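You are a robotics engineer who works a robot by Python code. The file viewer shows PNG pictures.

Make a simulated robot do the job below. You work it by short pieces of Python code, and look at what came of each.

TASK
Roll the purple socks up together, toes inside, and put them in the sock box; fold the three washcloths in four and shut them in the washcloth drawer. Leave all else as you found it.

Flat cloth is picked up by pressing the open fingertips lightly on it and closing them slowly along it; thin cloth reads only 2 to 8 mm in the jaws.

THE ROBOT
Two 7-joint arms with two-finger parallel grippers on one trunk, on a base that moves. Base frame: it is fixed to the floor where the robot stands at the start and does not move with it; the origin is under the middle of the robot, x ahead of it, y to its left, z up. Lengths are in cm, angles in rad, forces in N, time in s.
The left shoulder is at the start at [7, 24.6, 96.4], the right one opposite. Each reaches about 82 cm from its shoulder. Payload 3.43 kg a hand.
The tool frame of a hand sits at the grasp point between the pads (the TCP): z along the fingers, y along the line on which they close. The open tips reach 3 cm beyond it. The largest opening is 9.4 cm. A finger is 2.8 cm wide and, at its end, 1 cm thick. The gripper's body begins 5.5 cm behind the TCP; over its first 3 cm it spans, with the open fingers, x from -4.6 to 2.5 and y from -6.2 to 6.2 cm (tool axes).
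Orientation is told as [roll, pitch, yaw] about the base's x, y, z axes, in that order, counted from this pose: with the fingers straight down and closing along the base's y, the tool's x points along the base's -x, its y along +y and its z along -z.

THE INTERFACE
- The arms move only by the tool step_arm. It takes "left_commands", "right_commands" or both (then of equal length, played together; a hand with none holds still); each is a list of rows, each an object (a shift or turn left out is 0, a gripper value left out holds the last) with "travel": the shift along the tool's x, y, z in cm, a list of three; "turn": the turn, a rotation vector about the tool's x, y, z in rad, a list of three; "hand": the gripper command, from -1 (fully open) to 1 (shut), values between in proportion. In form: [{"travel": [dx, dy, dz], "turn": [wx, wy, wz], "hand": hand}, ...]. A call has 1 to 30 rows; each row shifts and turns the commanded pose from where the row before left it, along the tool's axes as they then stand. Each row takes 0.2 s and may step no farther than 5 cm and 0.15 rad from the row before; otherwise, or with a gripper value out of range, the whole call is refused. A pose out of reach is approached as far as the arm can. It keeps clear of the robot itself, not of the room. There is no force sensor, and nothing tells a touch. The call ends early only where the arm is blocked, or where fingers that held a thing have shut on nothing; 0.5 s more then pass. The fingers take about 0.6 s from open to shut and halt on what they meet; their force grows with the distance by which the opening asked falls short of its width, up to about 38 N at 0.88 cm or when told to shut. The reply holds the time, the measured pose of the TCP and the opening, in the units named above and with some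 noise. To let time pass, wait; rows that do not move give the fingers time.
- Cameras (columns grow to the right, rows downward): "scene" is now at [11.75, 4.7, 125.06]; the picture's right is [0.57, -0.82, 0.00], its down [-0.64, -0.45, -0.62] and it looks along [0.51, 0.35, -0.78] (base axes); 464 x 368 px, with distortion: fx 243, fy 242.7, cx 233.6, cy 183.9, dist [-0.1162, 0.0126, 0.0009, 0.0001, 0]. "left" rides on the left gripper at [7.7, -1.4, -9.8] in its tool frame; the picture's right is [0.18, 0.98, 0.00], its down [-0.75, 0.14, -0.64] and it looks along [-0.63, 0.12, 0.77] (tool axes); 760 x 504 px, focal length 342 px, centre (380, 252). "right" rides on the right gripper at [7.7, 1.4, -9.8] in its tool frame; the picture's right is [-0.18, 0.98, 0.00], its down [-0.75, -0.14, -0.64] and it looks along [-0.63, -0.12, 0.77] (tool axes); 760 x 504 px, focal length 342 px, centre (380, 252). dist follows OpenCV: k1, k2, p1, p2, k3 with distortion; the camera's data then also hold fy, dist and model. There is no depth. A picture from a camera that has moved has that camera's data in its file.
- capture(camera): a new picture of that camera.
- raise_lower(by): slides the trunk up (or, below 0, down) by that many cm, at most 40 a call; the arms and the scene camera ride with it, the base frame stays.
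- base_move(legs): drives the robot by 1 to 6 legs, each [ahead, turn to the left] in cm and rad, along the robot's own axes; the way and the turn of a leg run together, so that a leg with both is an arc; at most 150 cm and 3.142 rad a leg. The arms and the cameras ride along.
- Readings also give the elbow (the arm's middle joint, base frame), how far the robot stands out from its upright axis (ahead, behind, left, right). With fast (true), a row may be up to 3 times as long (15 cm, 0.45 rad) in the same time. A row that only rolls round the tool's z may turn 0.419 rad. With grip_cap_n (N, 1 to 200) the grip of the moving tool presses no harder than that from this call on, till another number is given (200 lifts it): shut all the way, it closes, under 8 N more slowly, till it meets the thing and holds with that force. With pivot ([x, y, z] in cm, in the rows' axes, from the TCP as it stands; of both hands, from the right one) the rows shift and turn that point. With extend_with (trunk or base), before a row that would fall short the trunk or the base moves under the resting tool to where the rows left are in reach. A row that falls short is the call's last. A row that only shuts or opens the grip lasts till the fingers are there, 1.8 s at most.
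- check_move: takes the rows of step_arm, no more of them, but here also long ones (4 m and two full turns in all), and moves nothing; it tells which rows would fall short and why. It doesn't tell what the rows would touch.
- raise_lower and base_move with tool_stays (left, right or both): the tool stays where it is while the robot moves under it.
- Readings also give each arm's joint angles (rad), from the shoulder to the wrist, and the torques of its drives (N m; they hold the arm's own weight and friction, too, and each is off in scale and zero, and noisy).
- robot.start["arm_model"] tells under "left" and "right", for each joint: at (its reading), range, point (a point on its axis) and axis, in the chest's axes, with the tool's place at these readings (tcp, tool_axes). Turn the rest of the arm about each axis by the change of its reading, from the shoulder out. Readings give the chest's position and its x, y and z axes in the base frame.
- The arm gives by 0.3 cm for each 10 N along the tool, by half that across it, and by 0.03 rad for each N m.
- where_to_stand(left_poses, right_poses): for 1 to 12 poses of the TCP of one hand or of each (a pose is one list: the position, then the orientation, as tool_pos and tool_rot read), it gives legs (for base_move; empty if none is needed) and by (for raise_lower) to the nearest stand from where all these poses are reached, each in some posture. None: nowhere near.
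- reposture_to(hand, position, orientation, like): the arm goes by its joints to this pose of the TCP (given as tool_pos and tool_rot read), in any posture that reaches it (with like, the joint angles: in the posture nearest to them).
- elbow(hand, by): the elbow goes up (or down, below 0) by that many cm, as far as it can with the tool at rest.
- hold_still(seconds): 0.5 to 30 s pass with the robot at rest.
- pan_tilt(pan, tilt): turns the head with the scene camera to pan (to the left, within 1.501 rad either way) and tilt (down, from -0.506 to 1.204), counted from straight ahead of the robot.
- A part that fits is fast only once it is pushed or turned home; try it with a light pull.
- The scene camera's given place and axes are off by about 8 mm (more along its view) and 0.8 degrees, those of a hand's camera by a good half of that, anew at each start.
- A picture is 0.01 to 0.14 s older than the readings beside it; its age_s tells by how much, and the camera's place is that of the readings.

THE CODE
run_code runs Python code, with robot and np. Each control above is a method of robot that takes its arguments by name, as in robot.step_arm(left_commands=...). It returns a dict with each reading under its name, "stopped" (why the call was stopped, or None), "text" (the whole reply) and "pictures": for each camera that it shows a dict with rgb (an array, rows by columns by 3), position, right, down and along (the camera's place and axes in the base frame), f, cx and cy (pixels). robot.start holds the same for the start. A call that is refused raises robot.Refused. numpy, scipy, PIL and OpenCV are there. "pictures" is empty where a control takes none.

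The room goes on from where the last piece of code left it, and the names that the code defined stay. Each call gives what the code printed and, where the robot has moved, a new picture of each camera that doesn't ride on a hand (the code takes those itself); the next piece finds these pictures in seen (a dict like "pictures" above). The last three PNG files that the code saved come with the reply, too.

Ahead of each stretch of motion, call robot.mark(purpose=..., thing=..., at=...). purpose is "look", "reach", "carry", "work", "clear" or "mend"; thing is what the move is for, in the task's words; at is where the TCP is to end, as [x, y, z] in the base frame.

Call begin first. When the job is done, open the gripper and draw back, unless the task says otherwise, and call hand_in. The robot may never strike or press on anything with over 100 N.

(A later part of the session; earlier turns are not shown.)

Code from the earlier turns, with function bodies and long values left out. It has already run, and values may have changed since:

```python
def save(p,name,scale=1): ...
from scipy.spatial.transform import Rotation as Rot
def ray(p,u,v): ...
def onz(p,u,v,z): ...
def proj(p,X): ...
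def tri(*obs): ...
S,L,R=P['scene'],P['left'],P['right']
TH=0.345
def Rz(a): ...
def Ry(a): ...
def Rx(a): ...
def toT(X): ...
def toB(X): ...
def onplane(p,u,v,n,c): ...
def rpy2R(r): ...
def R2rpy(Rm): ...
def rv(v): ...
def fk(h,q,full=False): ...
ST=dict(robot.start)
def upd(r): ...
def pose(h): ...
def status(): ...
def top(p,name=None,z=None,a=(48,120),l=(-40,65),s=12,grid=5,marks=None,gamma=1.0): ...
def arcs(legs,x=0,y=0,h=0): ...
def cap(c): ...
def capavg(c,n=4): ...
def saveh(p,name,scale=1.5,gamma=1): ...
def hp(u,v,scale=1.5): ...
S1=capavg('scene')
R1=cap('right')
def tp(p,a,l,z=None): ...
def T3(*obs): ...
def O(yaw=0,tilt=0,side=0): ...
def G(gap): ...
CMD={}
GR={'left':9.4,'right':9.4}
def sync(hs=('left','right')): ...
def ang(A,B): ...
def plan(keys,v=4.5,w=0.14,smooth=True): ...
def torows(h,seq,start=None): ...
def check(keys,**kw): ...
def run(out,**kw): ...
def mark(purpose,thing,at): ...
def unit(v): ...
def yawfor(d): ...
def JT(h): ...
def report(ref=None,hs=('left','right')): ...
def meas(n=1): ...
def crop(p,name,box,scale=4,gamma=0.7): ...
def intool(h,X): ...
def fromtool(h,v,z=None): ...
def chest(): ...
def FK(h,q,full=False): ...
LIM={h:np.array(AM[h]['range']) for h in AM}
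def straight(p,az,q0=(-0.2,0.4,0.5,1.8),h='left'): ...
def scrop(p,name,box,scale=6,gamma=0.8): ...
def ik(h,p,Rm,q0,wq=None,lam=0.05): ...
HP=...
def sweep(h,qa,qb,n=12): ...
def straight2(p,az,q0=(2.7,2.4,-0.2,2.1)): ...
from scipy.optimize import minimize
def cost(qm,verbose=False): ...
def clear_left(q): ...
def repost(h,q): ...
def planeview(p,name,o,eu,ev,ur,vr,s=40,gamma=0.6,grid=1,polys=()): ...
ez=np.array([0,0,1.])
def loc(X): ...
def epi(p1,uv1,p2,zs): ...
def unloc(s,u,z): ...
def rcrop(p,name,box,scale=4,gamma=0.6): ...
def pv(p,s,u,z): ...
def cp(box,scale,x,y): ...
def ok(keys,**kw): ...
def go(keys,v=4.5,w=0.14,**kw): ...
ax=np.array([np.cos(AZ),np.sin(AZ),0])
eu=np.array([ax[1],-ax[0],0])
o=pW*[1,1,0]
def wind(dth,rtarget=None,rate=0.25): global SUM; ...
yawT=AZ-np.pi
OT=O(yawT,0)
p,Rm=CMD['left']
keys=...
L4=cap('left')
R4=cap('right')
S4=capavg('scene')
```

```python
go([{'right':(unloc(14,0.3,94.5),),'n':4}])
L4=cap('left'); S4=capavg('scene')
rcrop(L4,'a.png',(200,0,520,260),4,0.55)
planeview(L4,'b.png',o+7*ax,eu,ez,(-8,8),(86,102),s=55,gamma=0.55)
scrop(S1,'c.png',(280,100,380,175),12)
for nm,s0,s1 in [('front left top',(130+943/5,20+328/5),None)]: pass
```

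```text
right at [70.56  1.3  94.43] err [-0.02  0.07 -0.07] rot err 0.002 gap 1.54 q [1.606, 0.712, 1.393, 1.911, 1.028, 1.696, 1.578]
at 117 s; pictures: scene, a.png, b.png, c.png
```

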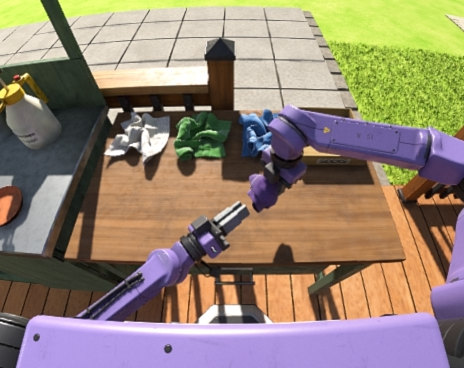

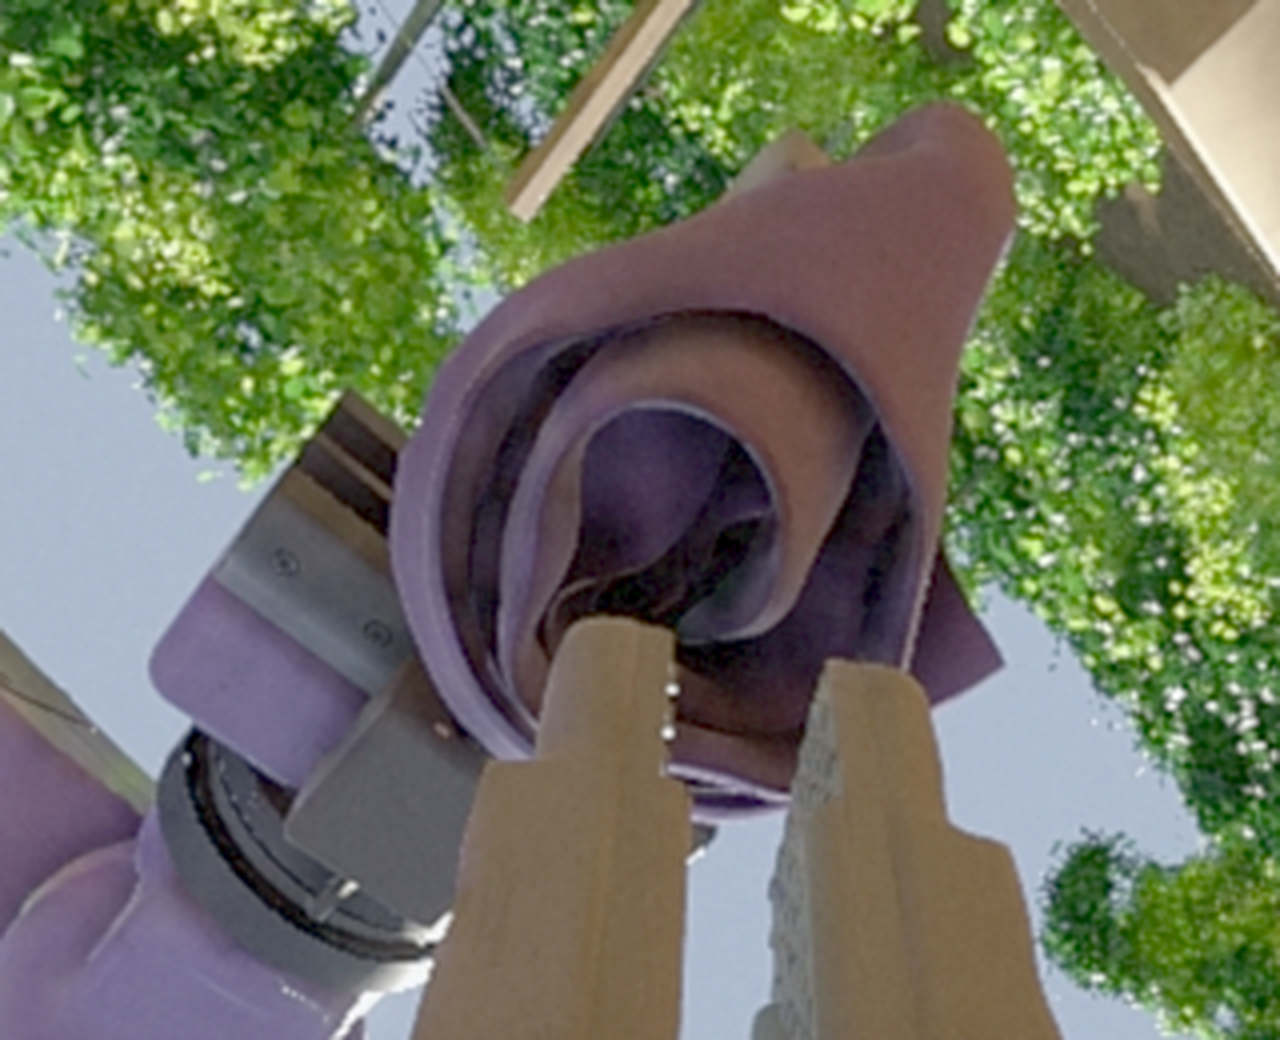

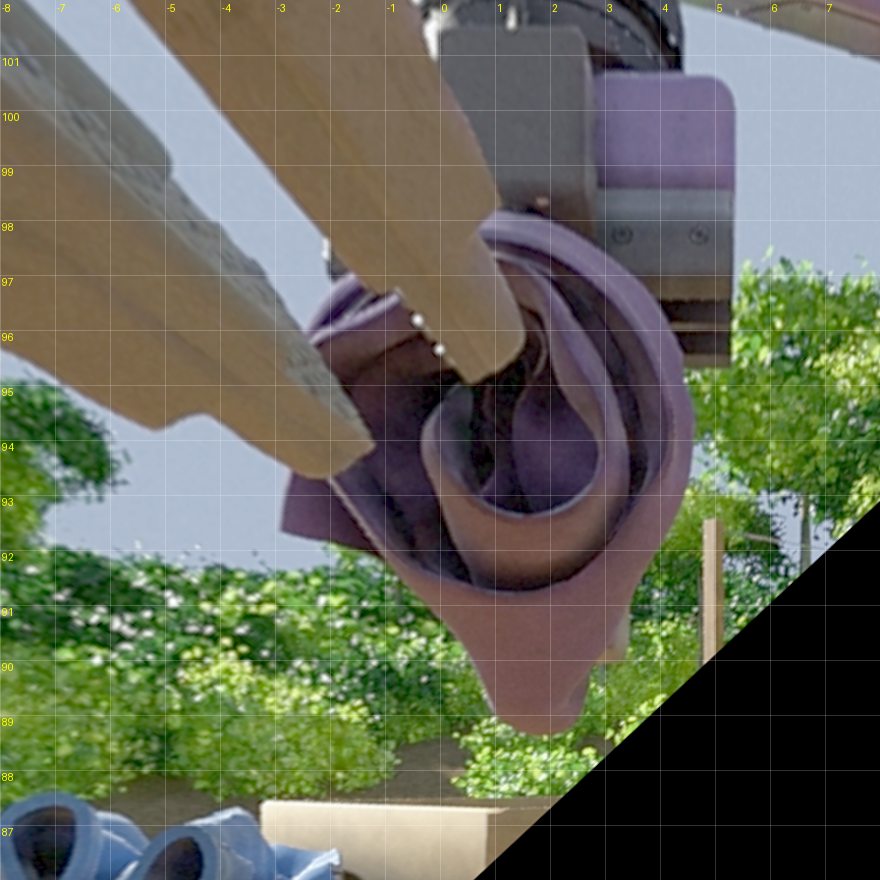

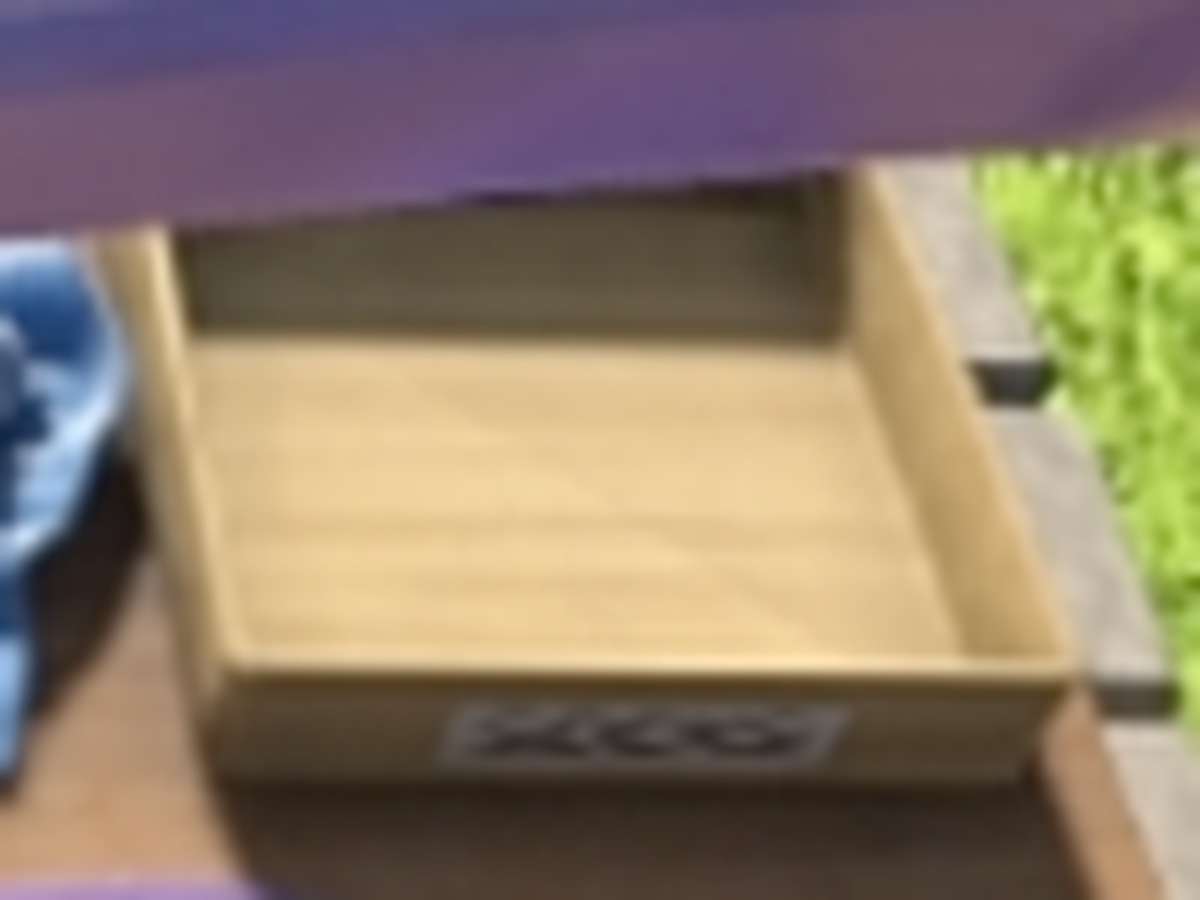

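```python
for z in (86.5,87,87.5):
    print(z,[toT(onz(S,130+u/5,20+v/5,z)) for u,v in [(943,328),(1330,397),(962,182),(1268,228)]])
    print('  ',[toT(onz(S1,280+u/12,100+v/12,z)) for u,v in [(228,668),(1072,672)]],[toT(onz(R1,*hp(u,v),z)) for u,v in [(1010,256)]])
print(toT(onz(S1,280+215/12,100+785/12,82)),toT(onz(S1,280+1035/12,100+785/12,82)),toT(onz(R1,*hp(990,292),82)))
```

```text
86.5 [array([87.28, -7.26, 86.5 ]), array([ 87.65, -31.68,  86.5 ]), array([110.82,  -8.25,  86.5 ]), array([112.27, -31.73,  86.5 ])]
   [array([86.76, -7.85, 86.5 ]), array([ 87.13, -31.71,  86.5 ])] [array([ 86.64, -31.47,  86.5 ])]
87 [array([86.31, -7.16, 87.  ]), array([ 86.68, -31.27,  87.  ]), array([109.55,  -8.13,  87.  ]), array([110.97, -31.31,  87.  ])]
   [array([86.35, -7.68, 87.  ]), array([ 86.72, -31.34,  87.  ])] [array([ 86.1 , -30.66,  87.  ])]
87.5 [array([85.34, -7.06, 87.5 ]), array([ 85.7 , -30.85,  87.5 ]), array([108.28,  -8.02,  87.5 ]), array([109.68, -30.89,  87.5 ])]
   [array([85.94, -7.51, 87.5 ]), array([ 86.3 , -30.97,  87.5 ])] [array([ 85.57, -29.85,  87.5 ])]
[86.26 -8.42 82.  ] [ 86.64 -32.56  82.  ] [ 86.26 -32.1   82.  ]
at 117 s; pictures: none, as the robot has not moved
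```

```python
Rn=CMD['right'][1]; f_tool=Rn.T@(-eu); print('flap side in tool',f_tool)
OB=O(-np.pi/2,0,0.84); print('flap dir',OB@f_tool,'fingers',OB[:,2])
pB=np.array([100.5,-17.5,86.5])
keys=[{'right':([84,-10,98],O(-np.pi/2-1.1,0,0.3))},{'right':(pB+[0,0,8],O(-np.pi/2-0.1,0,0.78))},{'right':(pB+[0,0,2],OB),'v':3},{'right':(pB,OB),'v':1}]
assert (OB@f_tool)[2]<-0.5
mark('carry','sock roll',pB)
go(keys,w=0.145)
R4=cap('right'); S4=capavg('scene')
saveh(R4,'b.png',gamma=0.8); scrop(S4,'c.png',(260,80,400,190),8)
```

```text
flap side in tool [ 0. -1.  0.]
flap dir [-0.67  0.   -0.74] fingers [ 0.74  0.   -0.67]
right at [100.59 -17.26  86.31] err [ 0.09  0.24 -0.19] rot err 0.010 gap 1.38 q [1.44, 0.579, 1.136, 0.969, 0.908, 0.45, -0.709]
at 122 s; pictures: scene, b.png, c.png
```

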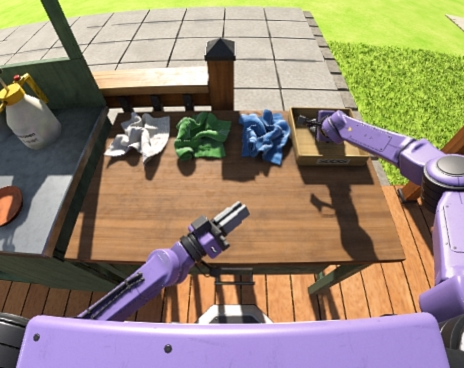

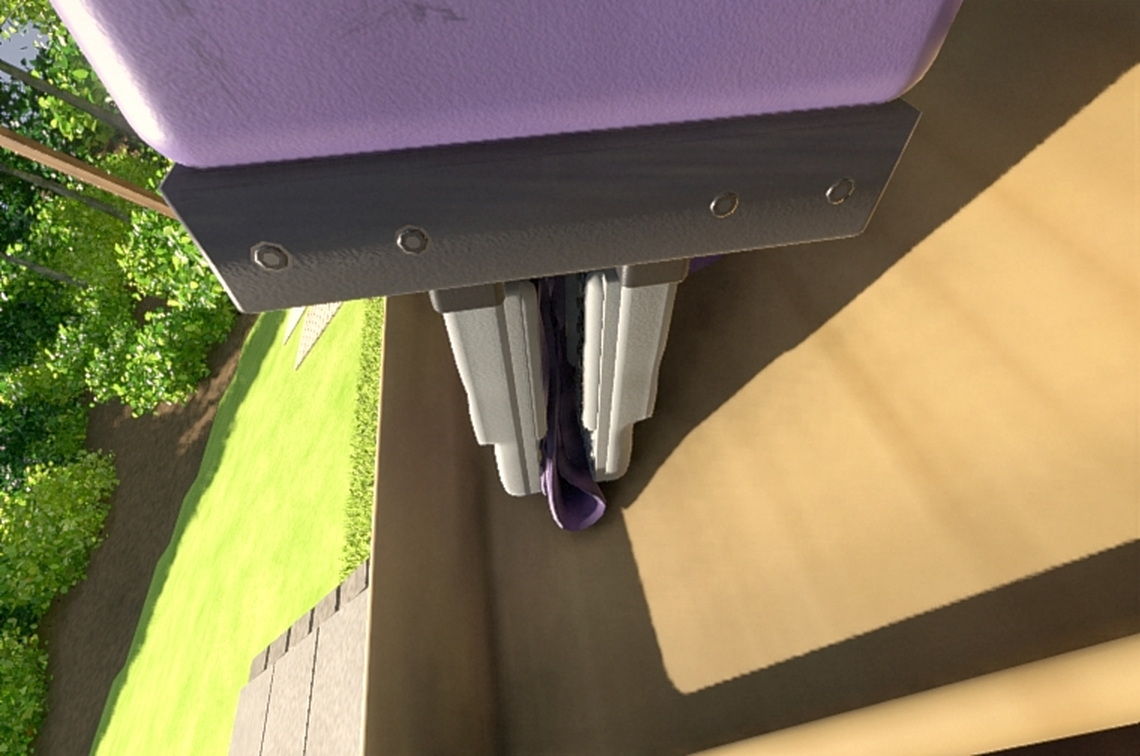

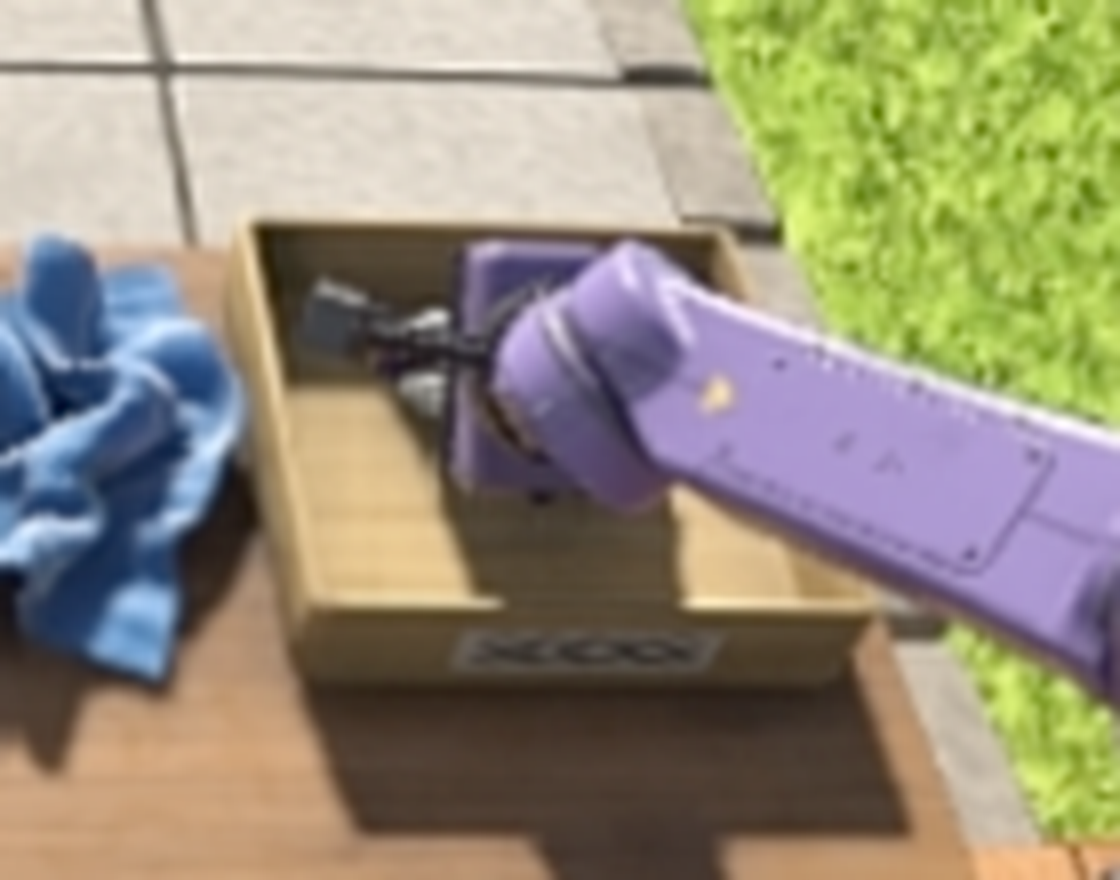

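```python
y=OB[:,1]; p1=pB+1.9*y
mark('clear','sock roll',p1+[-8,4,10])
keys=[{'right':(p1,None,5.2),'n':4},{'right':(),'n':1},{'right':(p1+[0,3.8,0.2],),'n':4},{'right':(p1+[-5,4.3,7],O(-np.pi/2,0,0.6),6),'n':3}]
go(keys)
R4=cap('right'); S4=capavg('scene')
saveh(R4,'b.png',gamma=0.7); scrop(S4,'c.png',(260,80,400,190),8)
```

```text
right at [ 96.79 -13.11  94.73] err [ 0.02  0.09 -0.18] rot err 0.005 gap 5.98 q [1.705, 0.634, 1.101, 1.225, 1.159, 0.878, -1.033]
at 125 s; pictures: scene, b.png, c.png
```

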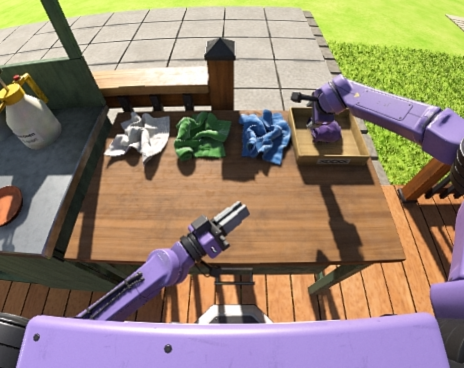

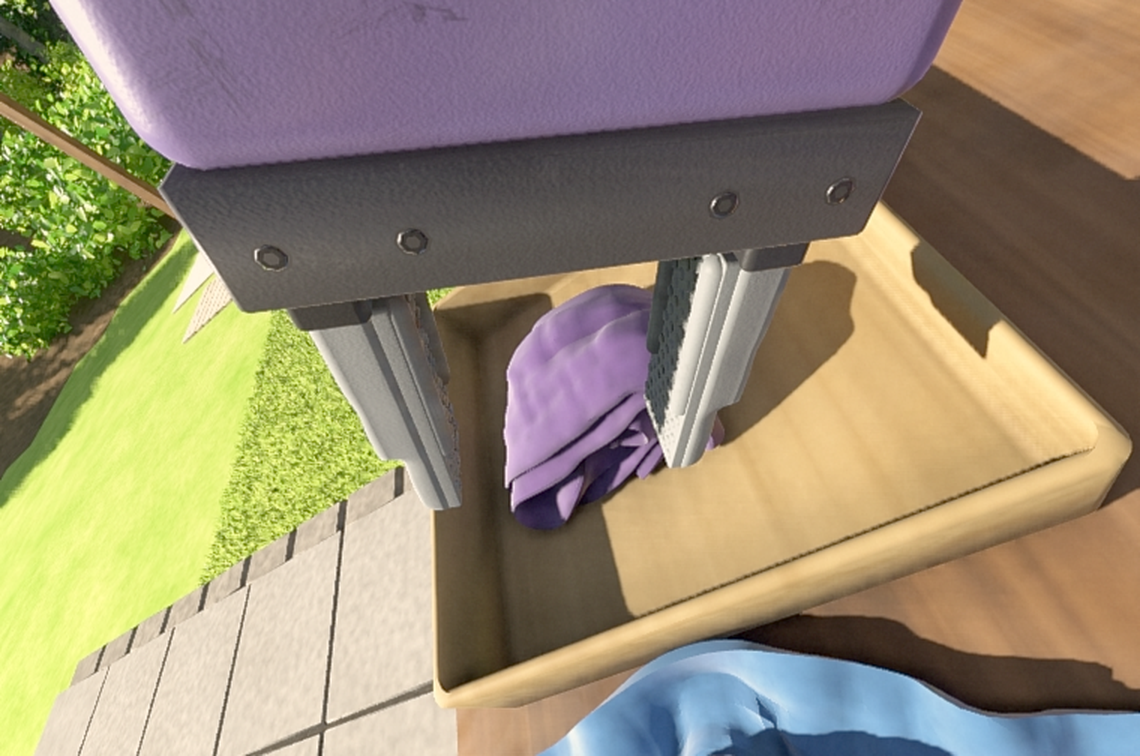

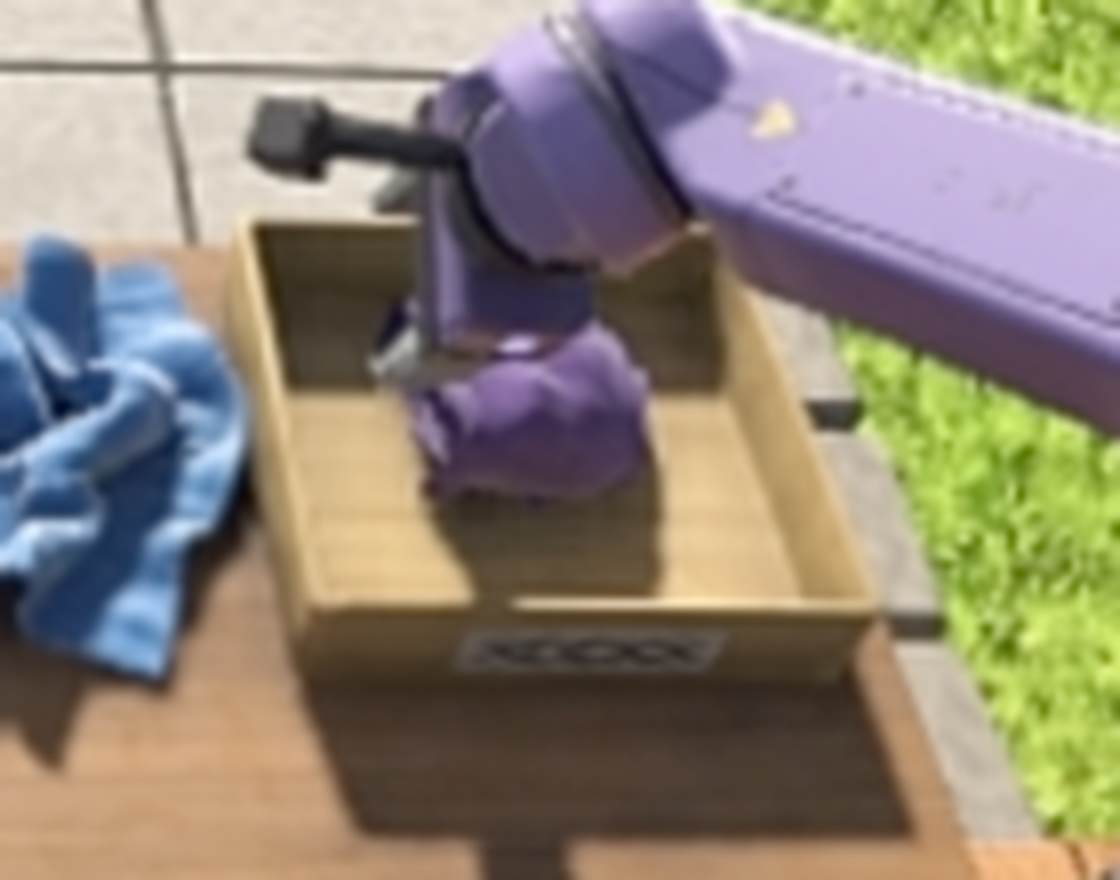

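```python
ZT=82.0
crop(R4,'a.png',(480,270,760,550),5,0.6)
S5=capavg('scene',8); scrop(S5,'b.png',(95,100,305,175),7,0.85)
_=top(S5,'c.png',z=82.5,a=(80,120),l=(-14,66),s=18,grid=2,gamma=0.85)
```

```text
at 125 s; pictures: a.png, b.png, c.png
```

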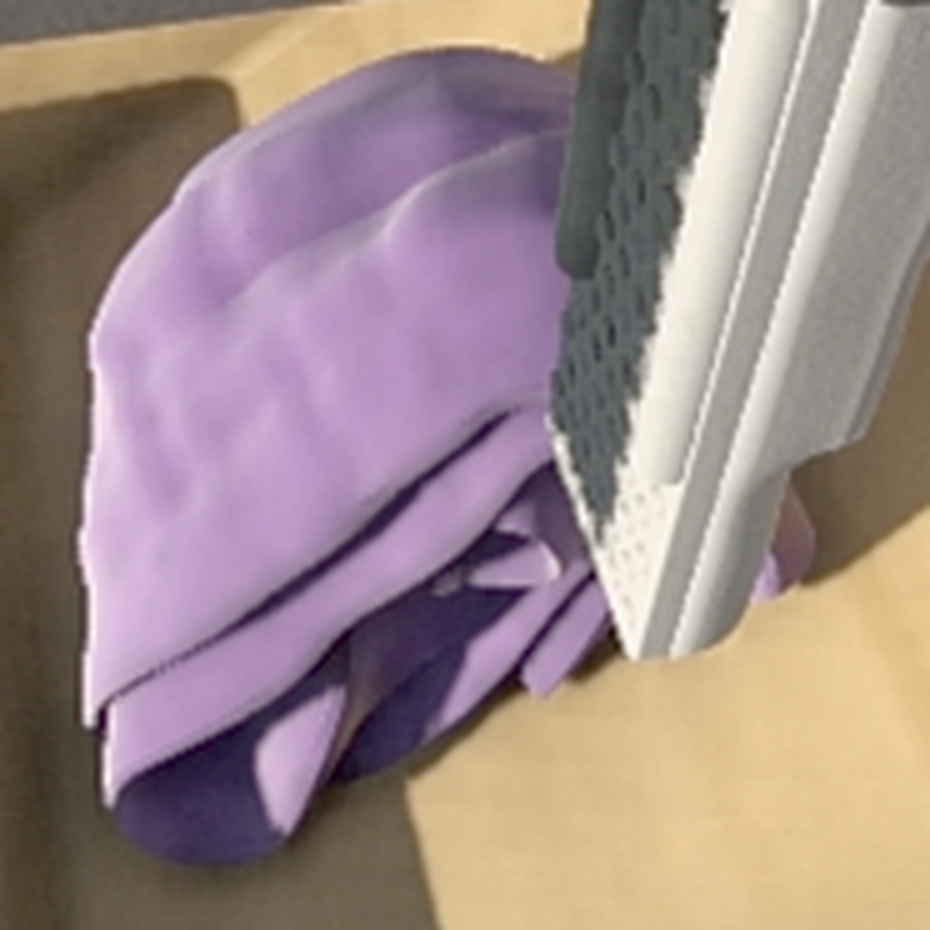

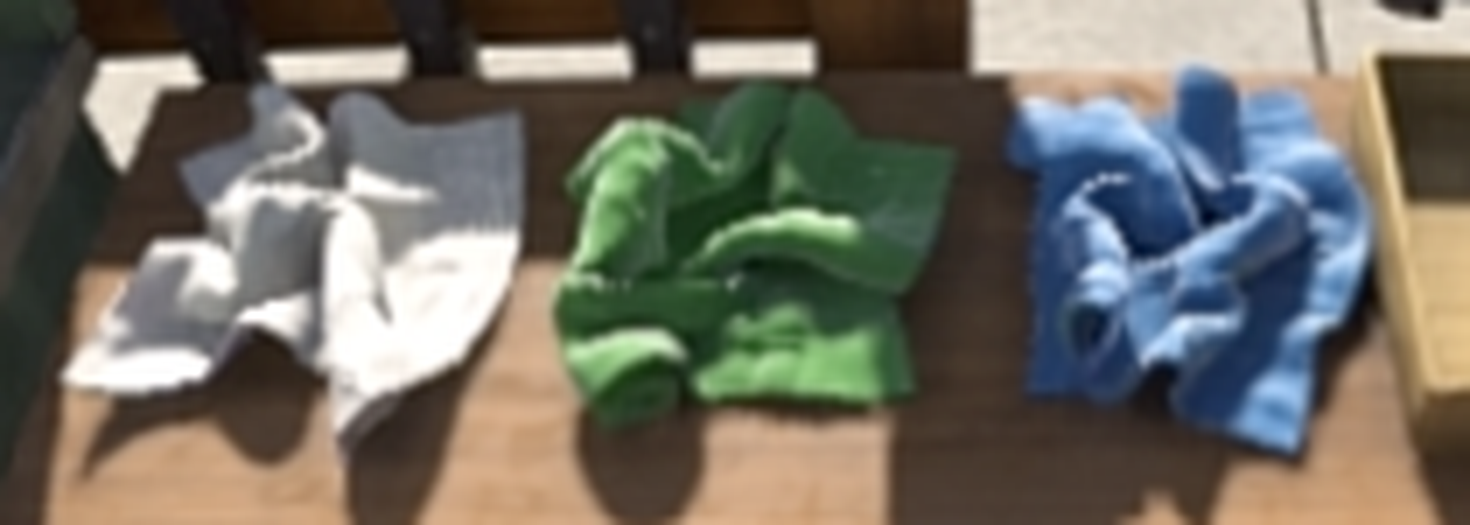

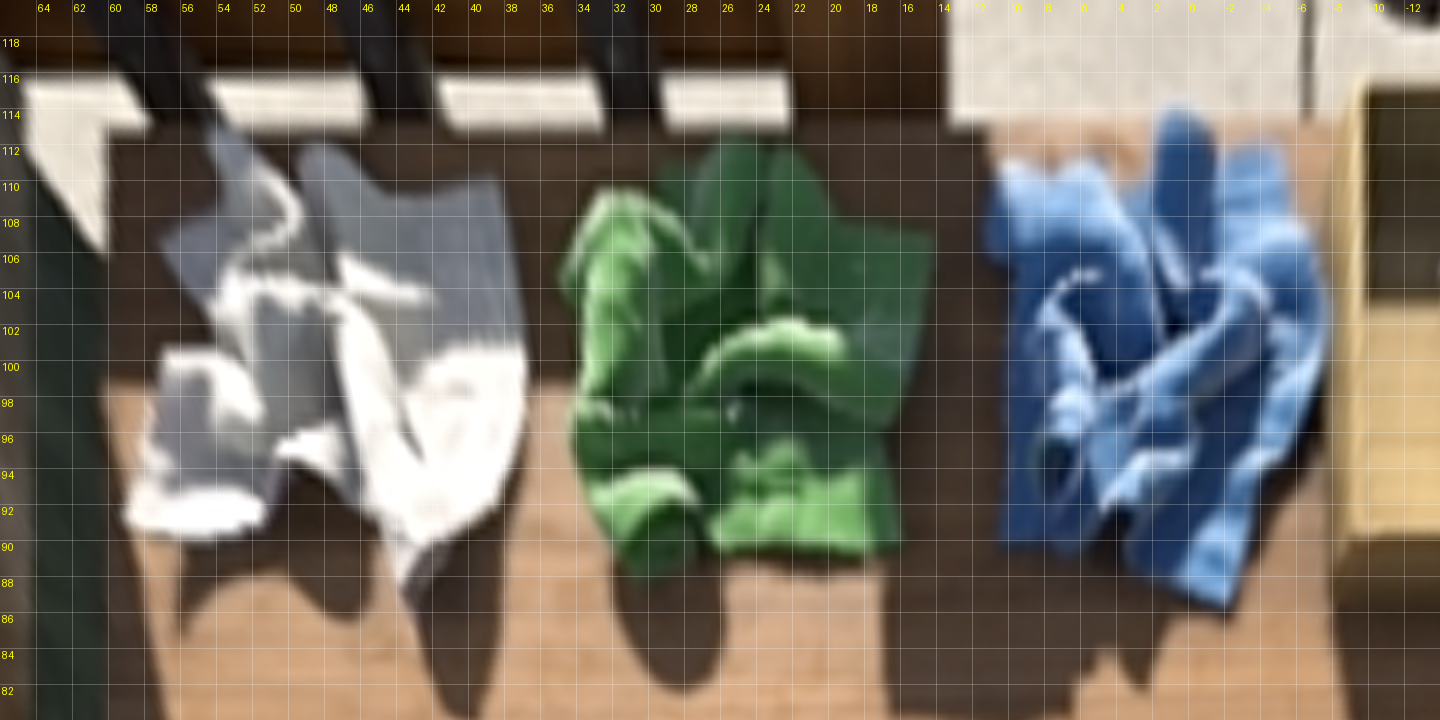

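```python
import copy
def with_stand(a,l,hd,z):
    class C:
        def __enter__(s):
            s.old=(ST['chest position'],ST['chest axes']); ST['chest position']=list(toB([a,l,z])); ST['chest axes']=Rz(TH+hd).T.tolist()
        def __exit__(s,*e): ST['chest position'],ST['chest axes']=s.old
    return C()
HPI=np.pi/2
def OL_(tilt=0,fw=0,yaw=0): return Rz(yaw)@Ry(-fw)@O(-HPI,tilt)
def OR_(tilt=0,fw=0,yaw=0): return Rz(yaw)@Ry(-fw)@O(HPI,tilt)
seqL=[([91.4,9.9,85.5],OL_(0.35)),([80,-3,112],OL_(0.35)),([78,-5,110],OL_(0.35)),([59,-5,97],OL_(0.35)),([72,-5,87],OL_(0.35,-0.3))]
seqR=[([88.6,-1.5,85.5],OR_(0.3,0,-0.28)),([80,-28,112],OR_(0.2)),([78,-30,110],OR_(0.2)),([59,-30,97],OR_(0.2)),([72,-30,87],OR_(0.2,-0.3))]
for stand in [(25,12.7,0,118.3),(29,12.7,0,118.3),(29,12.7,-0.25,118.3),(28,12,-0.35,116)]:
    print(stand)
    with with_stand(*stand):
        for h,seq,q in (('left',seqL,[1.8,-0.1,0.6,1.0,-0.4,-1.0,-0.3]),('right',seqR,[1.6,0.3,1.2,1.0,1.2,1.5,2.3])):
            for p,Rm in seq:
                q,e=ik(h,np.array(p,float),Rm,q); print('  ',h,p,q,round(e,2))
```

```text
(25, 12.7, 0, 118.3)
   left [91.4, 9.9, 85.5] [ 1.38 -0.25  0.95  0.19 -0.31 -1.34 -0.89] 1.76
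   left [80, -3, 112] [ 2.05 -0.23  1.07  0.8  -0.16 -1.48 -0.3 ] 0.0
   left [78, -5, 110] [ 2.06 -0.25  1.06  0.87 -0.19 -1.38 -0.28] 0.0
   left [59, -5, 97] [ 2.34 -0.28  0.95  1.74 -0.43 -0.56 -0.13] 0.0
   left [72, -5, 87] [ 1.61 -0.31  0.9   0.84 -0.21 -1.2  -0.43] 0.0
   right [88.6, -1.5, 85.5] [1.39 0.46 1.41 1.04 1.43 1.25 2.01] 0.0
   right [80, -28, 112] [2.05 1.06 1.23 1.3  1.27 2.06 1.11] 0.0
   right [78, -30, 110] [2.05 1.16 1.22 1.38 1.25 2.03 1.11] 0.0
   right [59, -30, 97] [1.93 1.9  1.19 2.16 1.05 1.88 1.25] 0.0
   right [72, -30, 87] [1.55 1.15 1.21 1.36 1.36 1.75 1.2 ] 0.0
(29, 12.7, 0, 118.3)
   left [91.4, 9.9, 85.5] [ 1.55 -0.1   0.83  0.64 -0.3  -1.13 -0.83] 0.0
   left [80, -3, 112] [ 2.19 -0.17  1.02  1.08 -0.12 -1.31 -0.3 ] 0.0
   left [78, -5, 110] [ 2.2  -0.2   1.01  1.12 -0.15 -1.23 -0.28] 0.0
   left [59, -5, 97] [ 2.48 -0.35  0.97  1.84 -0.31 -0.45 -0.17] 0.0
   left [72, -5, 87] [ 1.74 -0.3   0.83  1.09 -0.16 -1.   -0.45] 0.0
   right [88.6, -1.5, 85.5] [1.42 0.6  1.38 1.3  1.38 1.2  2.17] 0.0
   right [80, -28, 112] [2.07 1.21 1.29 1.5  1.2  2.11 1.16] 0.0
   right [78, -30, 110] [2.06 1.31 1.27 1.57 1.18 2.09 1.14] 0.0
   right [59, -30, 97] [1.91 2.06 1.23 2.28 0.99 1.94 1.19] 0.0
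   right [72, -30, 87] [1.56 1.29 1.2  1.55 1.32 1.73 1.26] 0.0
(29, 12.7, -0.25, 118.3)
   left [91.4, 9.9, 85.5] [ 1.77  0.35  0.72  1.2  -0.45 -0.83 -0.75] 0.0
   left [80, -3, 112] [ 2.35  0.17  0.87  1.45 -0.22 -1.14 -0.22] 0.0
   left [78, -5, 110] [ 2.34  0.12  0.87  1.49 -0.24 -1.06 -0.2 ] 0.0
   left [59, -5, 97] [ 2.57 -0.21  0.84  2.05 -0.34 -0.31 -0.08] 0.0
   left [72, -5, 87] [ 1.88  0.02  0.74  1.45 -0.23 -0.76 -0.43] 0.0
   right [88.6, -1.5, 85.5] [1.37 0.1  1.42 0.83 1.41 1.31 1.9 ] 0.0
   right [80, -28, 112] [1.98 0.72 1.27 1.18 1.4  1.99 1.11] 0.0
   right [78, -30, 110] [1.97 0.82 1.26 1.28 1.39 1.95 1.12] 0.0
   right [59, -30, 97] [1.88 1.53 1.17 2.11 1.2  1.71 1.36] 0.0
   right [72, -30, 87] [1.55 0.81 1.2  1.26 1.39 1.76 1.19] 0.0
(28, 12, -0.35, 116)
   left [91.4, 9.9, 85.5] [ 1.88  0.52  0.65  1.34 -0.48 -0.82 -0.73] 0.0
   left [80, -3, 112] [ 2.44  0.31  0.8   1.54 -0.2  -1.18 -0.2 ] 0.0
   left [78, -5, 110] [ 2.43  0.26  0.81  1.57 -0.23 -1.09 -0.18] 0.0
   left [59, -5, 97] [ 2.64 -0.08  0.78  2.15 -0.34 -0.33 -0.05] 0.0
   left [72, -5, 87] [ 1.98  0.18  0.7   1.6  -0.25 -0.73 -0.42] 0.0
   right [88.6, -1.5, 85.5] [ 1.38 -0.27  1.44  0.33  1.44  1.45  1.63] 0.0
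   right [80, -28, 112] [1.96 0.44 1.27 0.91 1.43 2.06 0.98] 0.0
   right [78, -30, 110] [1.95 0.56 1.27 1.04 1.43 2.   1.02] 0.0
   right [59, -30, 97] [1.88 1.29 1.22 2.01 1.3  1.7  1.38] 0.0
   right [72, -30, 87] [1.57 0.58 1.2  1.1  1.41 1.84 1.11] 0.0
at 125 s; pictures: none, as the robot has not moved
```

```python
with with_stand(29.5,12.7,0,118.3):
    qL,e=ik('left',np.array([87,15,97.]),OL_(0.35),[1.8,0.2,0.6,1.1,-0.4,-1.0,-0.7]); print(qL,e)
    sweep('left',ST['left_joint angles'],qL,11)
```

```text
[ 2.    0.21  0.8   1.32 -0.32 -1.02 -0.7 ] 4.274974359899892e-05
0.00 [66.48 12.16 94.11] dir [ 0.62 -0.78  0.06] minz over table 83.0 max l 26.3 min l 7.5 wrist [54.61 26.95 92.91] elb [32.67 52.35 93.68]
0.10 [67.25 21.3  84.8 ] dir [ 0.61 -0.76 -0.21] minz over table 76.2 max l 35.0 min l 16.6 wrist [55.64 35.83 88.73] elb [32.17 57.9  98.19]
0.20 [67.82 31.92 79.44] dir [ 0.57 -0.7  -0.44] minz over table 73.5 max l 44.9 min l 27.2 wrist [57.01 45.13 87.79] elb [ 32.89  62.23 103.7 ]
0.30 [69.19 42.1  78.16] dir [ 0.51 -0.59 -0.62] minz over table 74.5 max l 54.6 min l 37.3 wrist [59.44 53.36 89.96] elb [ 34.93  65.08 109.7 ]
0.40 [71.99 50.03 80.25] dir [ 0.46 -0.48 -0.75] minz over table 76.8 max l 62.9 min l 45.3 wrist [63.34 59.16 94.49] elb [ 38.23  66.25 115.63]
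0.50 [76.29 54.26 84.44] dir [ 0.4  -0.38 -0.83] minz over table 81.1 max l 67.2 min l 49.2 wrist [ 68.64  61.49 100.25] elb [ 42.54  65.67 120.96]
0.60 [81.51 53.96 89.23] dir [ 0.36 -0.31 -0.88] minz over table 85.6 max l 67.0 min l 48.5 wrist [ 74.76  59.83 106.  ] elb [ 47.48  63.36 125.24]
0.70 [86.52 49.02 93.35] dir [ 0.3  -0.27 -0.91] minz over table 89.6 max l 62.2 min l 43.6 wrist [ 80.73  54.22 110.69] elb [ 52.56  59.49 128.18]
0.80 [89.91 40.03 96.01] dir [ 0.24 -0.27 -0.93] minz over table 92.3 max l 53.5 min l 35.2 wrist [ 85.4   45.25 113.71] elb [ 57.25  54.29 129.63]
0.90 [90.37 28.17 97.06] dir [ 0.14 -0.3  -0.94] minz over table 93.5 max l 41.8 min l 24.4 wrist [ 87.73  33.93 114.97] elb [ 61.04  48.09 129.64]
1.00 [87. 15. 97.] dir [-0.   -0.34 -0.94] minz over table 93.7 max l 28.5 min l 12.6 wrist [ 87.    21.51 114.85] elb [ 63.49  41.28 128.42]
at 125 s; pictures: none, as the robot has not moved
```

```python
def predict(out,show=4):
    for h,s in out.items():
        q=np.array(ST[h+'_joint angles'])
        for i,(p,Rm,g) in enumerate(s):
            q,e=ik(h,p,Rm,q,lam=0.3)
            if i%show==0 or i==len(s)-1 or e>0.2: print(h,i,p,q,round(e,2),'elb',FK(h,q,True)[2][3])
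print(ang(CMD['left'][1],OL_(0.35)), Rot.from_matrix(OL_(0.35)@CMD['left'][1].T).as_rotvec())
with with_stand(29.5,12.7,0,118.3):
    old=dict(CMD); CMD['left']=(CMD['left'][0]+[4.6,0,0],CMD['left'][1]); CMD['right']=(CMD['right'][0]+[4.6,0,0],CMD['right'][1])
    out=plan([{'left':([78,16,102],),'right':([92,-10,99],O(-HPI-1.6,0.1,0.2))},{'left':([87,14,96],OL_(0.35)),'right':([86,-5,95],OR_(0.3,0,-0.28))}])
    out['left']=plan([{'left':([86,15,97],OL_(0.35)),'n':len(out['right'])}])['left']
    predict(out); CMD.update(old)
```

```text
1.6593218529691147 [ 1.39 -0.06 -0.9 ]
left 0 [67.34 12.4  94.31] [ 2.9   2.56 -0.64  2.24 -1.91 -0.14 -0.34] 0.07 elb [32.7  51.85 93.38]
left 3 [69.58 12.71 94.63] [ 2.96  2.56 -0.55  2.26 -1.93 -0.43 -0.18] 0.95 elb [34.39 52.04 93.29]
left 4 [70.33 12.82 94.74] [ 2.96  2.56 -0.51  2.27 -1.89 -0.52 -0.18] 1.79 elb [34.45 52.12 93.33]
left 5 [71.07 12.92 94.85] [ 2.96  2.56 -0.48  2.28 -1.86 -0.6  -0.18] 2.69 elb [34.51 52.2  93.37]
left 6 [71.82 13.03 94.96] [ 2.96  2.56 -0.45  2.28 -1.83 -0.68 -0.18] 3.66 elb [34.56 52.27 93.41]
left 7 [72.57 13.13 95.06] [ 2.96  2.56 -0.42  2.29 -1.81 -0.75 -0.18] 4.67 elb [34.61 52.33 93.45]
left 8 [73.31 13.23 95.17] [ 2.96  2.56 -0.39  2.3  -1.79 -0.82 -0.19] 5.72 elb [34.64 52.39 93.48]
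left 9 [74.06 13.34 95.28] [ 2.96  2.56 -0.37  2.3  -1.77 -0.88 -0.19] 6.81 elb [34.67 52.44 93.51]
left 10 [74.81 13.44 95.39] [ 2.96  2.56 -0.35  2.31 -1.76 -0.94 -0.2 ] 7.93 elb [34.7  52.49 93.54]
left 11 [75.55 13.55 95.49] [ 2.96  2.56 -0.33  2.32 -1.75 -1.   -0.2 ] 9.06 elb [34.73 52.54 93.56]
left 12 [76.3  13.65 95.6 ] [ 2.96  2.56 -0.31  2.32 -1.74 -1.05 -0.21] 10.22 elb [34.75 52.58 93.59]
left 13 [77.04 13.75 95.71] [ 2.96  2.56 -0.3   2.33 -1.74 -1.11 -0.22] 11.39 elb [34.77 52.62 93.61]
left 14 [77.79 13.86 95.82] [ 2.96  2.56 -0.28  2.33 -1.73 -1.15 -0.23] 12.57 elb [34.78 52.65 93.63]
left 15 [78.54 13.96 95.92] [ 2.96  2.56 -0.27  2.34 -1.73 -1.2  -0.24] 13.75 elb [34.8  52.68 93.65]
left 16 [79.28 14.06 96.03] [ 2.96  2.56 -0.26  2.34 -1.73 -1.25 -0.25] 14.94 elb [34.81 52.71 93.66]
left 17 [80.03 14.17 96.14] [ 2.96  2.56 -0.25  2.35 -1.74 -1.29 -0.26] 16.14 elb [34.82 52.73 93.68]
left 18 [80.78 14.27 96.25] [ 2.96  2.56 -0.24  2.35 -1.74 -1.33 -0.28] 17.33 elb [34.83 52.75 93.69]
left 19 [81.52 14.38 96.35] [ 2.96  2.56 -0.23  2.36 -1.75 -1.37 -0.29] 18.51 elb [34.84 52.77 93.7 ]
left 20 [82.27 14.48 96.46] [ 2.96  2.56 -0.23  2.36 -1.76 -1.41 -0.31] 19.69 elb [34.84 52.78 93.71]
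left 21 [83.01 14.58 96.57] [ 2.96  2.56 -0.22  2.36 -1.77 -1.45 -0.33] 20.87 elb [34.85 52.8  93.72]
left 22 [83.76 14.69 96.68] [ 2.96  2.56 -0.22  2.37 -1.79 -1.48 -0.35] 22.03 elb [34.85 52.81 93.72]
left 23 [84.51 14.79 96.78] [ 2.96  2.56 -0.21  2.37 -1.8  -1.52 -0.37] 23.18 elb [34.85 52.81 93.73]
left 24 [85.25 14.9  96.89] [ 2.96  2.56 -0.21  2.38 -1.82 -1.55 -0.39] 24.31 elb [34.85 52.82 93.73]
left 25 [86. 15. 97.] [ 2.96  2.56 -0.21  2.38 -1.85 -1.58 -0.41] 25.43 elb [34.85 52.82 93.73]
right 0 [100.59 -12.93  95.26] [ 1.74  0.6   1.08  1.23  1.13  0.98 -0.9 ] 0.0 elb [ 61.71 -26.21 121.08]
right 4 [ 97.46 -11.87  96.62] [ 1.8   0.5   1.04  1.2   1.12  1.34 -0.51] 0.0 elb [ 62.79 -23.5  122.97]
right 8 [ 94.34 -10.8   97.98] [ 1.82  0.4   1.04  1.08  1.22  1.66 -0.25] 0.0 elb [ 63.66 -20.93 123.64]
right 12 [91.57 -9.64 98.71] [1.8  0.38 1.07 1.   1.31 1.87 0.08] 0.0 elb [ 63.89 -20.39 123.31]
right 16 [89.86 -8.21 97.57] [1.75 0.49 1.18 1.1  1.37 1.82 0.64] 0.0 elb [ 63.1  -23.15 121.96]
right 20 [88.14 -6.79 96.43] [1.68 0.64 1.3  1.29 1.41 1.65 1.29] 0.0 elb [ 61.36 -26.93 120.25]
right 24 [86.43 -5.36 95.29] [1.6  0.79 1.4  1.52 1.38 1.43 1.99] 0.0 elb [ 59.02 -30.36 118.47]
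right 25 [86. -5. 95.] [1.58 0.82 1.41 1.58 1.35 1.38 2.18] 0.0 elb [ 58.44 -31.05 118.08]
at 125 s; pictures: none, as the robot has not moved
```

```python
q0=np.array(ST['left_joint angles'])
with with_stand(29.5,12.7,0,118.3):
    qL,e=ik('left',np.array([86,15,97.]),OL_(0.35),[1.9,0.4,0.6,1.3,-0.4,-1.0,-0.7]); print(qL)
    def pathcost(qm,verbose=False):
        qs=[q0*(1-s)+qm*s for s in np.linspace(0,1,7)]+[qm*(1-s)+qL*s for s in np.linspace(0,1,7)[1:]]
        F=[FK('left',q) for q in qs]; ps=np.array([f[0] for f in F]); zs=np.array([(f[0]+HP@f[1].T)[:,2].min() for f in F])
        need=np.array([0,86,88,89,90,91,92,92,92,92,92,92,0])
        Ln=np.linalg.norm(np.diff(ps,axis=0),axis=1).sum()
        if verbose: print(zs,Ln)
        return np.sum(np.maximum(0,need-zs)**2)+0.3*Ln+np.abs(qm-q0).sum()+np.abs(qm-qL).sum()
    qm,e=ik('left',np.array([72,22,101.]),O(-1.2,0.9),(q0+qL)/2); print(qm,e)
    s=minimize(pathcost,qm,method='Nelder-Mead',bounds=[(a+.05,b-.05) for a,b in LIM['left']],options=dict(maxfev=900))
    qM=s.x; print(qM,pathcost(qM,True)); sweep('left',q0,qM,6); sweep('left',qM,qL,6)
```

```text
[ 2.02  0.23  0.8   1.37 -0.36 -1.   -0.68]
[ 2.42  0.92  0.47  2.32 -0.68 -0.16 -0.74] 0.00014275835431602592
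[83.05 85.09 88.12 89.37 90.86 93.64 97.33 94.42 95.72 96.85 95.39 94.25 93.7 ] 51.88790474403101
[ 2.6   1.86 -0.07  2.46  1.62 -0.4  -0.66] 28.635908433694965
0.00 [66.48 12.16 94.11] dir [ 0.62 -0.78  0.06] minz over table 83.0 max l 26.3 min l 7.5 wrist [54.61 26.95 92.91] elb [32.67 52.35 93.68]
0.20 [66.9  16.54 94.2 ] dir [ 0.61 -0.79  0.04] minz over table 85.8 max l 30.2 min l 12.4 wrist [55.26 31.54 93.45] elb [32.16 55.74 96.2 ]
0.40 [67.5  20.51 96.08] dir [ 0.62 -0.79  0.07] minz over table 89.0 max l 33.0 min l 17.2 wrist [55.81 35.44 94.83] elb [32.05 58.77 99.14]
0.60 [68.59 24.09 98.99] dir [ 0.65 -0.76  0.11] minz over table 90.1 max l 37.9 min l 19.8 wrist [56.33 38.45 96.85] elb [ 32.41  61.35 102.4 ]
0.80 [ 70.18  27.18 101.98] dir [ 0.7  -0.7   0.14] minz over table 93.0 max l 41.0 min l 22.4 wrist [56.84 40.45 99.32] elb [ 33.27  63.44 105.88]
1.00 [ 71.98  29.52 104.17] dir [ 0.77 -0.62  0.12] minz over table 97.3 max l 42.1 min l 24.9 wrist [ 57.3   41.38 101.98] elb [ 34.61  64.98 109.44]
0.00 [ 71.98  29.52 104.17] dir [ 0.77 -0.62  0.12] minz over table 97.3 max l 42.1 min l 24.9 wrist [ 57.3   41.38 101.98] elb [ 34.61  64.98 109.44]
0.20 [ 75.95  33.75 102.23] dir [ 0.68 -0.73  0.  ] minz over table 94.5 max l 47.6 min l 29.3 wrist [ 62.99  47.64 102.2 ] elb [ 39.61  66.25 117.51]
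0.40 [ 79.16  33.46 101.86] dir [ 0.46 -0.86 -0.2 ] minz over table 96.9 max l 47.1 min l 29.6 wrist [ 70.37  49.85 105.72] elb [ 46.2   64.13 124.15]
0.60 [ 81.77  29.79 100.68] dir [ 0.19 -0.85 -0.5 ] minz over table 96.0 max l 43.4 min l 25.3 wrist [ 78.24  45.85 110.19] elb [ 53.23  58.89 128.4 ]
0.80 [84.15 23.76 98.72] dir [-0.   -0.63 -0.78] minz over table 94.4 max l 39.3 min l 19.5 wrist [ 84.23  35.71 113.49] elb [ 59.33  51.16 129.88]
1.00 [86. 15. 97.] dir [-0.   -0.34 -0.94] minz over table 93.7 max l 28.5 min l 12.6 wrist [ 86.    21.51 114.85] elb [ 63.24  41.86 128.83]
at 125 s; pictures: none, as the robot has not moved
```

```python
with with_stand(29.5,12.7,0,118.3):
    pc2=lambda qm: pathcost(qm)+4*(np.abs(qm-q0)[4:].sum()+np.abs(qm-qL)[4:].sum())
    s=minimize(pc2,[2.55,1.5,0.2,2.42,-1.0,0.1,-0.9],method='Nelder-Mead',bounds=[(a+.05,b-.05) for a,b in LIM['left']],options=dict(maxfev=900))
    qM=s.x; print(qM,pathcost(qM,True)); sweep('left',q0,qM,6); sweep('left',qM,qL,6)
```

```text
[ 83.05  85.05  87.76  91.06  94.85  98.99 103.33  98.37  97.19  99.11  98.54  96.7   93.7 ] 72.78438472506308
[ 2.92  2.09 -0.01  2.44 -0.36 -0.01 -0.68] 31.02855067200447
0.00 [66.48 12.16 94.11] dir [ 0.62 -0.78  0.06] minz over table 83.0 max l 26.3 min l 7.5 wrist [54.61 26.95 92.91] elb [32.67 52.35 93.68]
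0.20 [69.95 17.04 96.42] dir [ 0.67 -0.74  0.08] minz over table 85.5 max l 31.1 min l 12.5 wrist [57.19 31.03 94.98] elb [33.4  54.73 95.19]
0.40 [72.64 21.37 99.77] dir [ 0.7 -0.7  0.1] minz over table 89.0 max l 35.1 min l 16.9 wrist [59.26 34.71 97.83] elb [34.12 56.96 96.96]
0.60 [ 74.49  24.93 103.96] dir [ 0.72 -0.68  0.14] minz over table 93.3 max l 38.4 min l 20.6 wrist [ 60.78  37.83 101.33] elb [34.84 59.   98.97]
0.80 [ 75.45  27.56 108.73] dir [ 0.72 -0.67  0.18] minz over table 98.1 max l 40.6 min l 23.5 wrist [ 61.73  40.26 105.31] elb [ 35.52  60.84 101.19]
1.00 [ 75.51  29.18 113.82] dir [ 0.71 -0.67  0.22] minz over table 103.3 max l 41.9 min l 25.4 wrist [ 62.09  41.93 109.58] elb [ 36.18  62.44 103.61]
0.00 [ 75.51  29.18 113.82] dir [ 0.71 -0.67  0.22] minz over table 103.3 max l 41.9 min l 25.4 wrist [ 62.09  41.93 109.58] elb [ 36.18  62.44 103.61]
0.20 [ 79.17  35.27 106.42] dir [ 0.68 -0.72 -0.14] minz over table 97.8 max l 49.2 min l 30.5 wrist [ 66.2   48.9  109.06] elb [ 37.69  66.02 113.65]
0.40 [ 82.48  38.93 103.35] dir [ 0.57 -0.68 -0.46] minz over table 97.7 max l 51.8 min l 34.2 wrist [ 71.73  51.87 112.19] elb [ 42.89  65.34 122.87]
0.60 [ 86.1   36.96 102.33] dir [ 0.39 -0.58 -0.71] minz over table 98.8 max l 51.2 min l 32.3 wrist [ 78.68  48.06 115.84] elb [ 50.42  60.51 129.03]
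0.80 [ 88.28  28.44 100.55] dir [ 0.19 -0.46 -0.87] minz over table 97.2 max l 43.3 min l 24.6 wrist [ 84.58  37.2  117.  ] elb [ 58.02  52.27 130.95]
1.00 [86. 15. 97.] dir [-0.   -0.34 -0.94] minz over table 93.7 max l 28.5 min l 12.6 wrist [ 86.    21.51 114.85] elb [ 63.24  41.86 128.83]
at 125 s; pictures: none, as the robot has not moved
```

```python
qM=np.array([2.85,2.05,0.0,2.42,-0.5,-0.01,-0.7])
mark('reach','blue washcloth',[91.4,9.9,85.5])
r=repost('left',qM)
upd(robot.base_move(legs=[[4.6,0.0]])); sync(); status()
qL,e=ik('left',np.array([86,15,97.]),OL_(0.35),qL)
r=repost('left',qL); GR['left']=ST['left_finger_gap']
keys=[{'left':([88,13,95.5],None,5),'right':([92,-10,99],O(-HPI-1.6,0.1,0.2),5)},{'left':([89,11.5,93],OL_(0.35),5),'right':([86.5,-3.5,93],OR_(0.3,0,-0.28),5)}]
go(keys,w=0.148)
L5=cap('left'); R5=cap('right'); saveh(L5,'a.png',gamma=0.7); saveh(R5,'b.png',gamma=0.7)
```

```text
left at [ 71.07  29.86 110.69] err [ 0.   -0.    0.01] rot err 0.002 gap 1.38 q [2.852, 2.047, -0.002, 2.421, -0.651, -0.01, -0.546] asked [ 2.85  2.05  0.    2.42 -0.5  -0.01 -0.7 ] stopped None t 127.3
left [ 75.73  29.88 110.6 ] [-1.75 -0.66  0.94] gap 1.38 q [2.85, 2.051, 0.0, 2.419, -0.653, -0.012, -0.548] elb [ 35.31  63.07 104.7 ]
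right [101.42 -13.05  94.64] [ 0.6   0.   -1.57] gap 5.98 q [1.703, 0.63, 1.101, 1.22, 1.164, 0.881, -1.037] elb [ 61.6  -26.71 120.4 ]
t 129.2 base [29.41 12.52] 0.0 chest [ 29.63  12.72 118.39] out [77.0, 27.0, 58.0, 47.0] stopped None
left at [86.01 14.96 96.97] err [ 0.01 -0.04 -0.03] rot err 0.003 gap 1.38 q [2.039, 0.201, 0.763, 1.368, -0.302, -0.983, -0.717] asked [ 2.02  0.23  0.8   1.37 -0.36 -1.   -0.68] stopped None t 133.0
left at [89.11 11.6  93.06] err [0.11 0.1  0.06] rot err 0.005 gap 4.99 q [1.845, 0.061, 0.808, 1.077, -0.302, -1.047, -0.731]
right at [86.38 -3.55 93.08] err [-0.12 -0.05  0.08] rot err 0.008 gap 5.08 q [1.532, 0.782, 1.422, 1.555, 1.332, 1.332, 2.21]
at 139 s; pictures: scene, a.png, b.png
```

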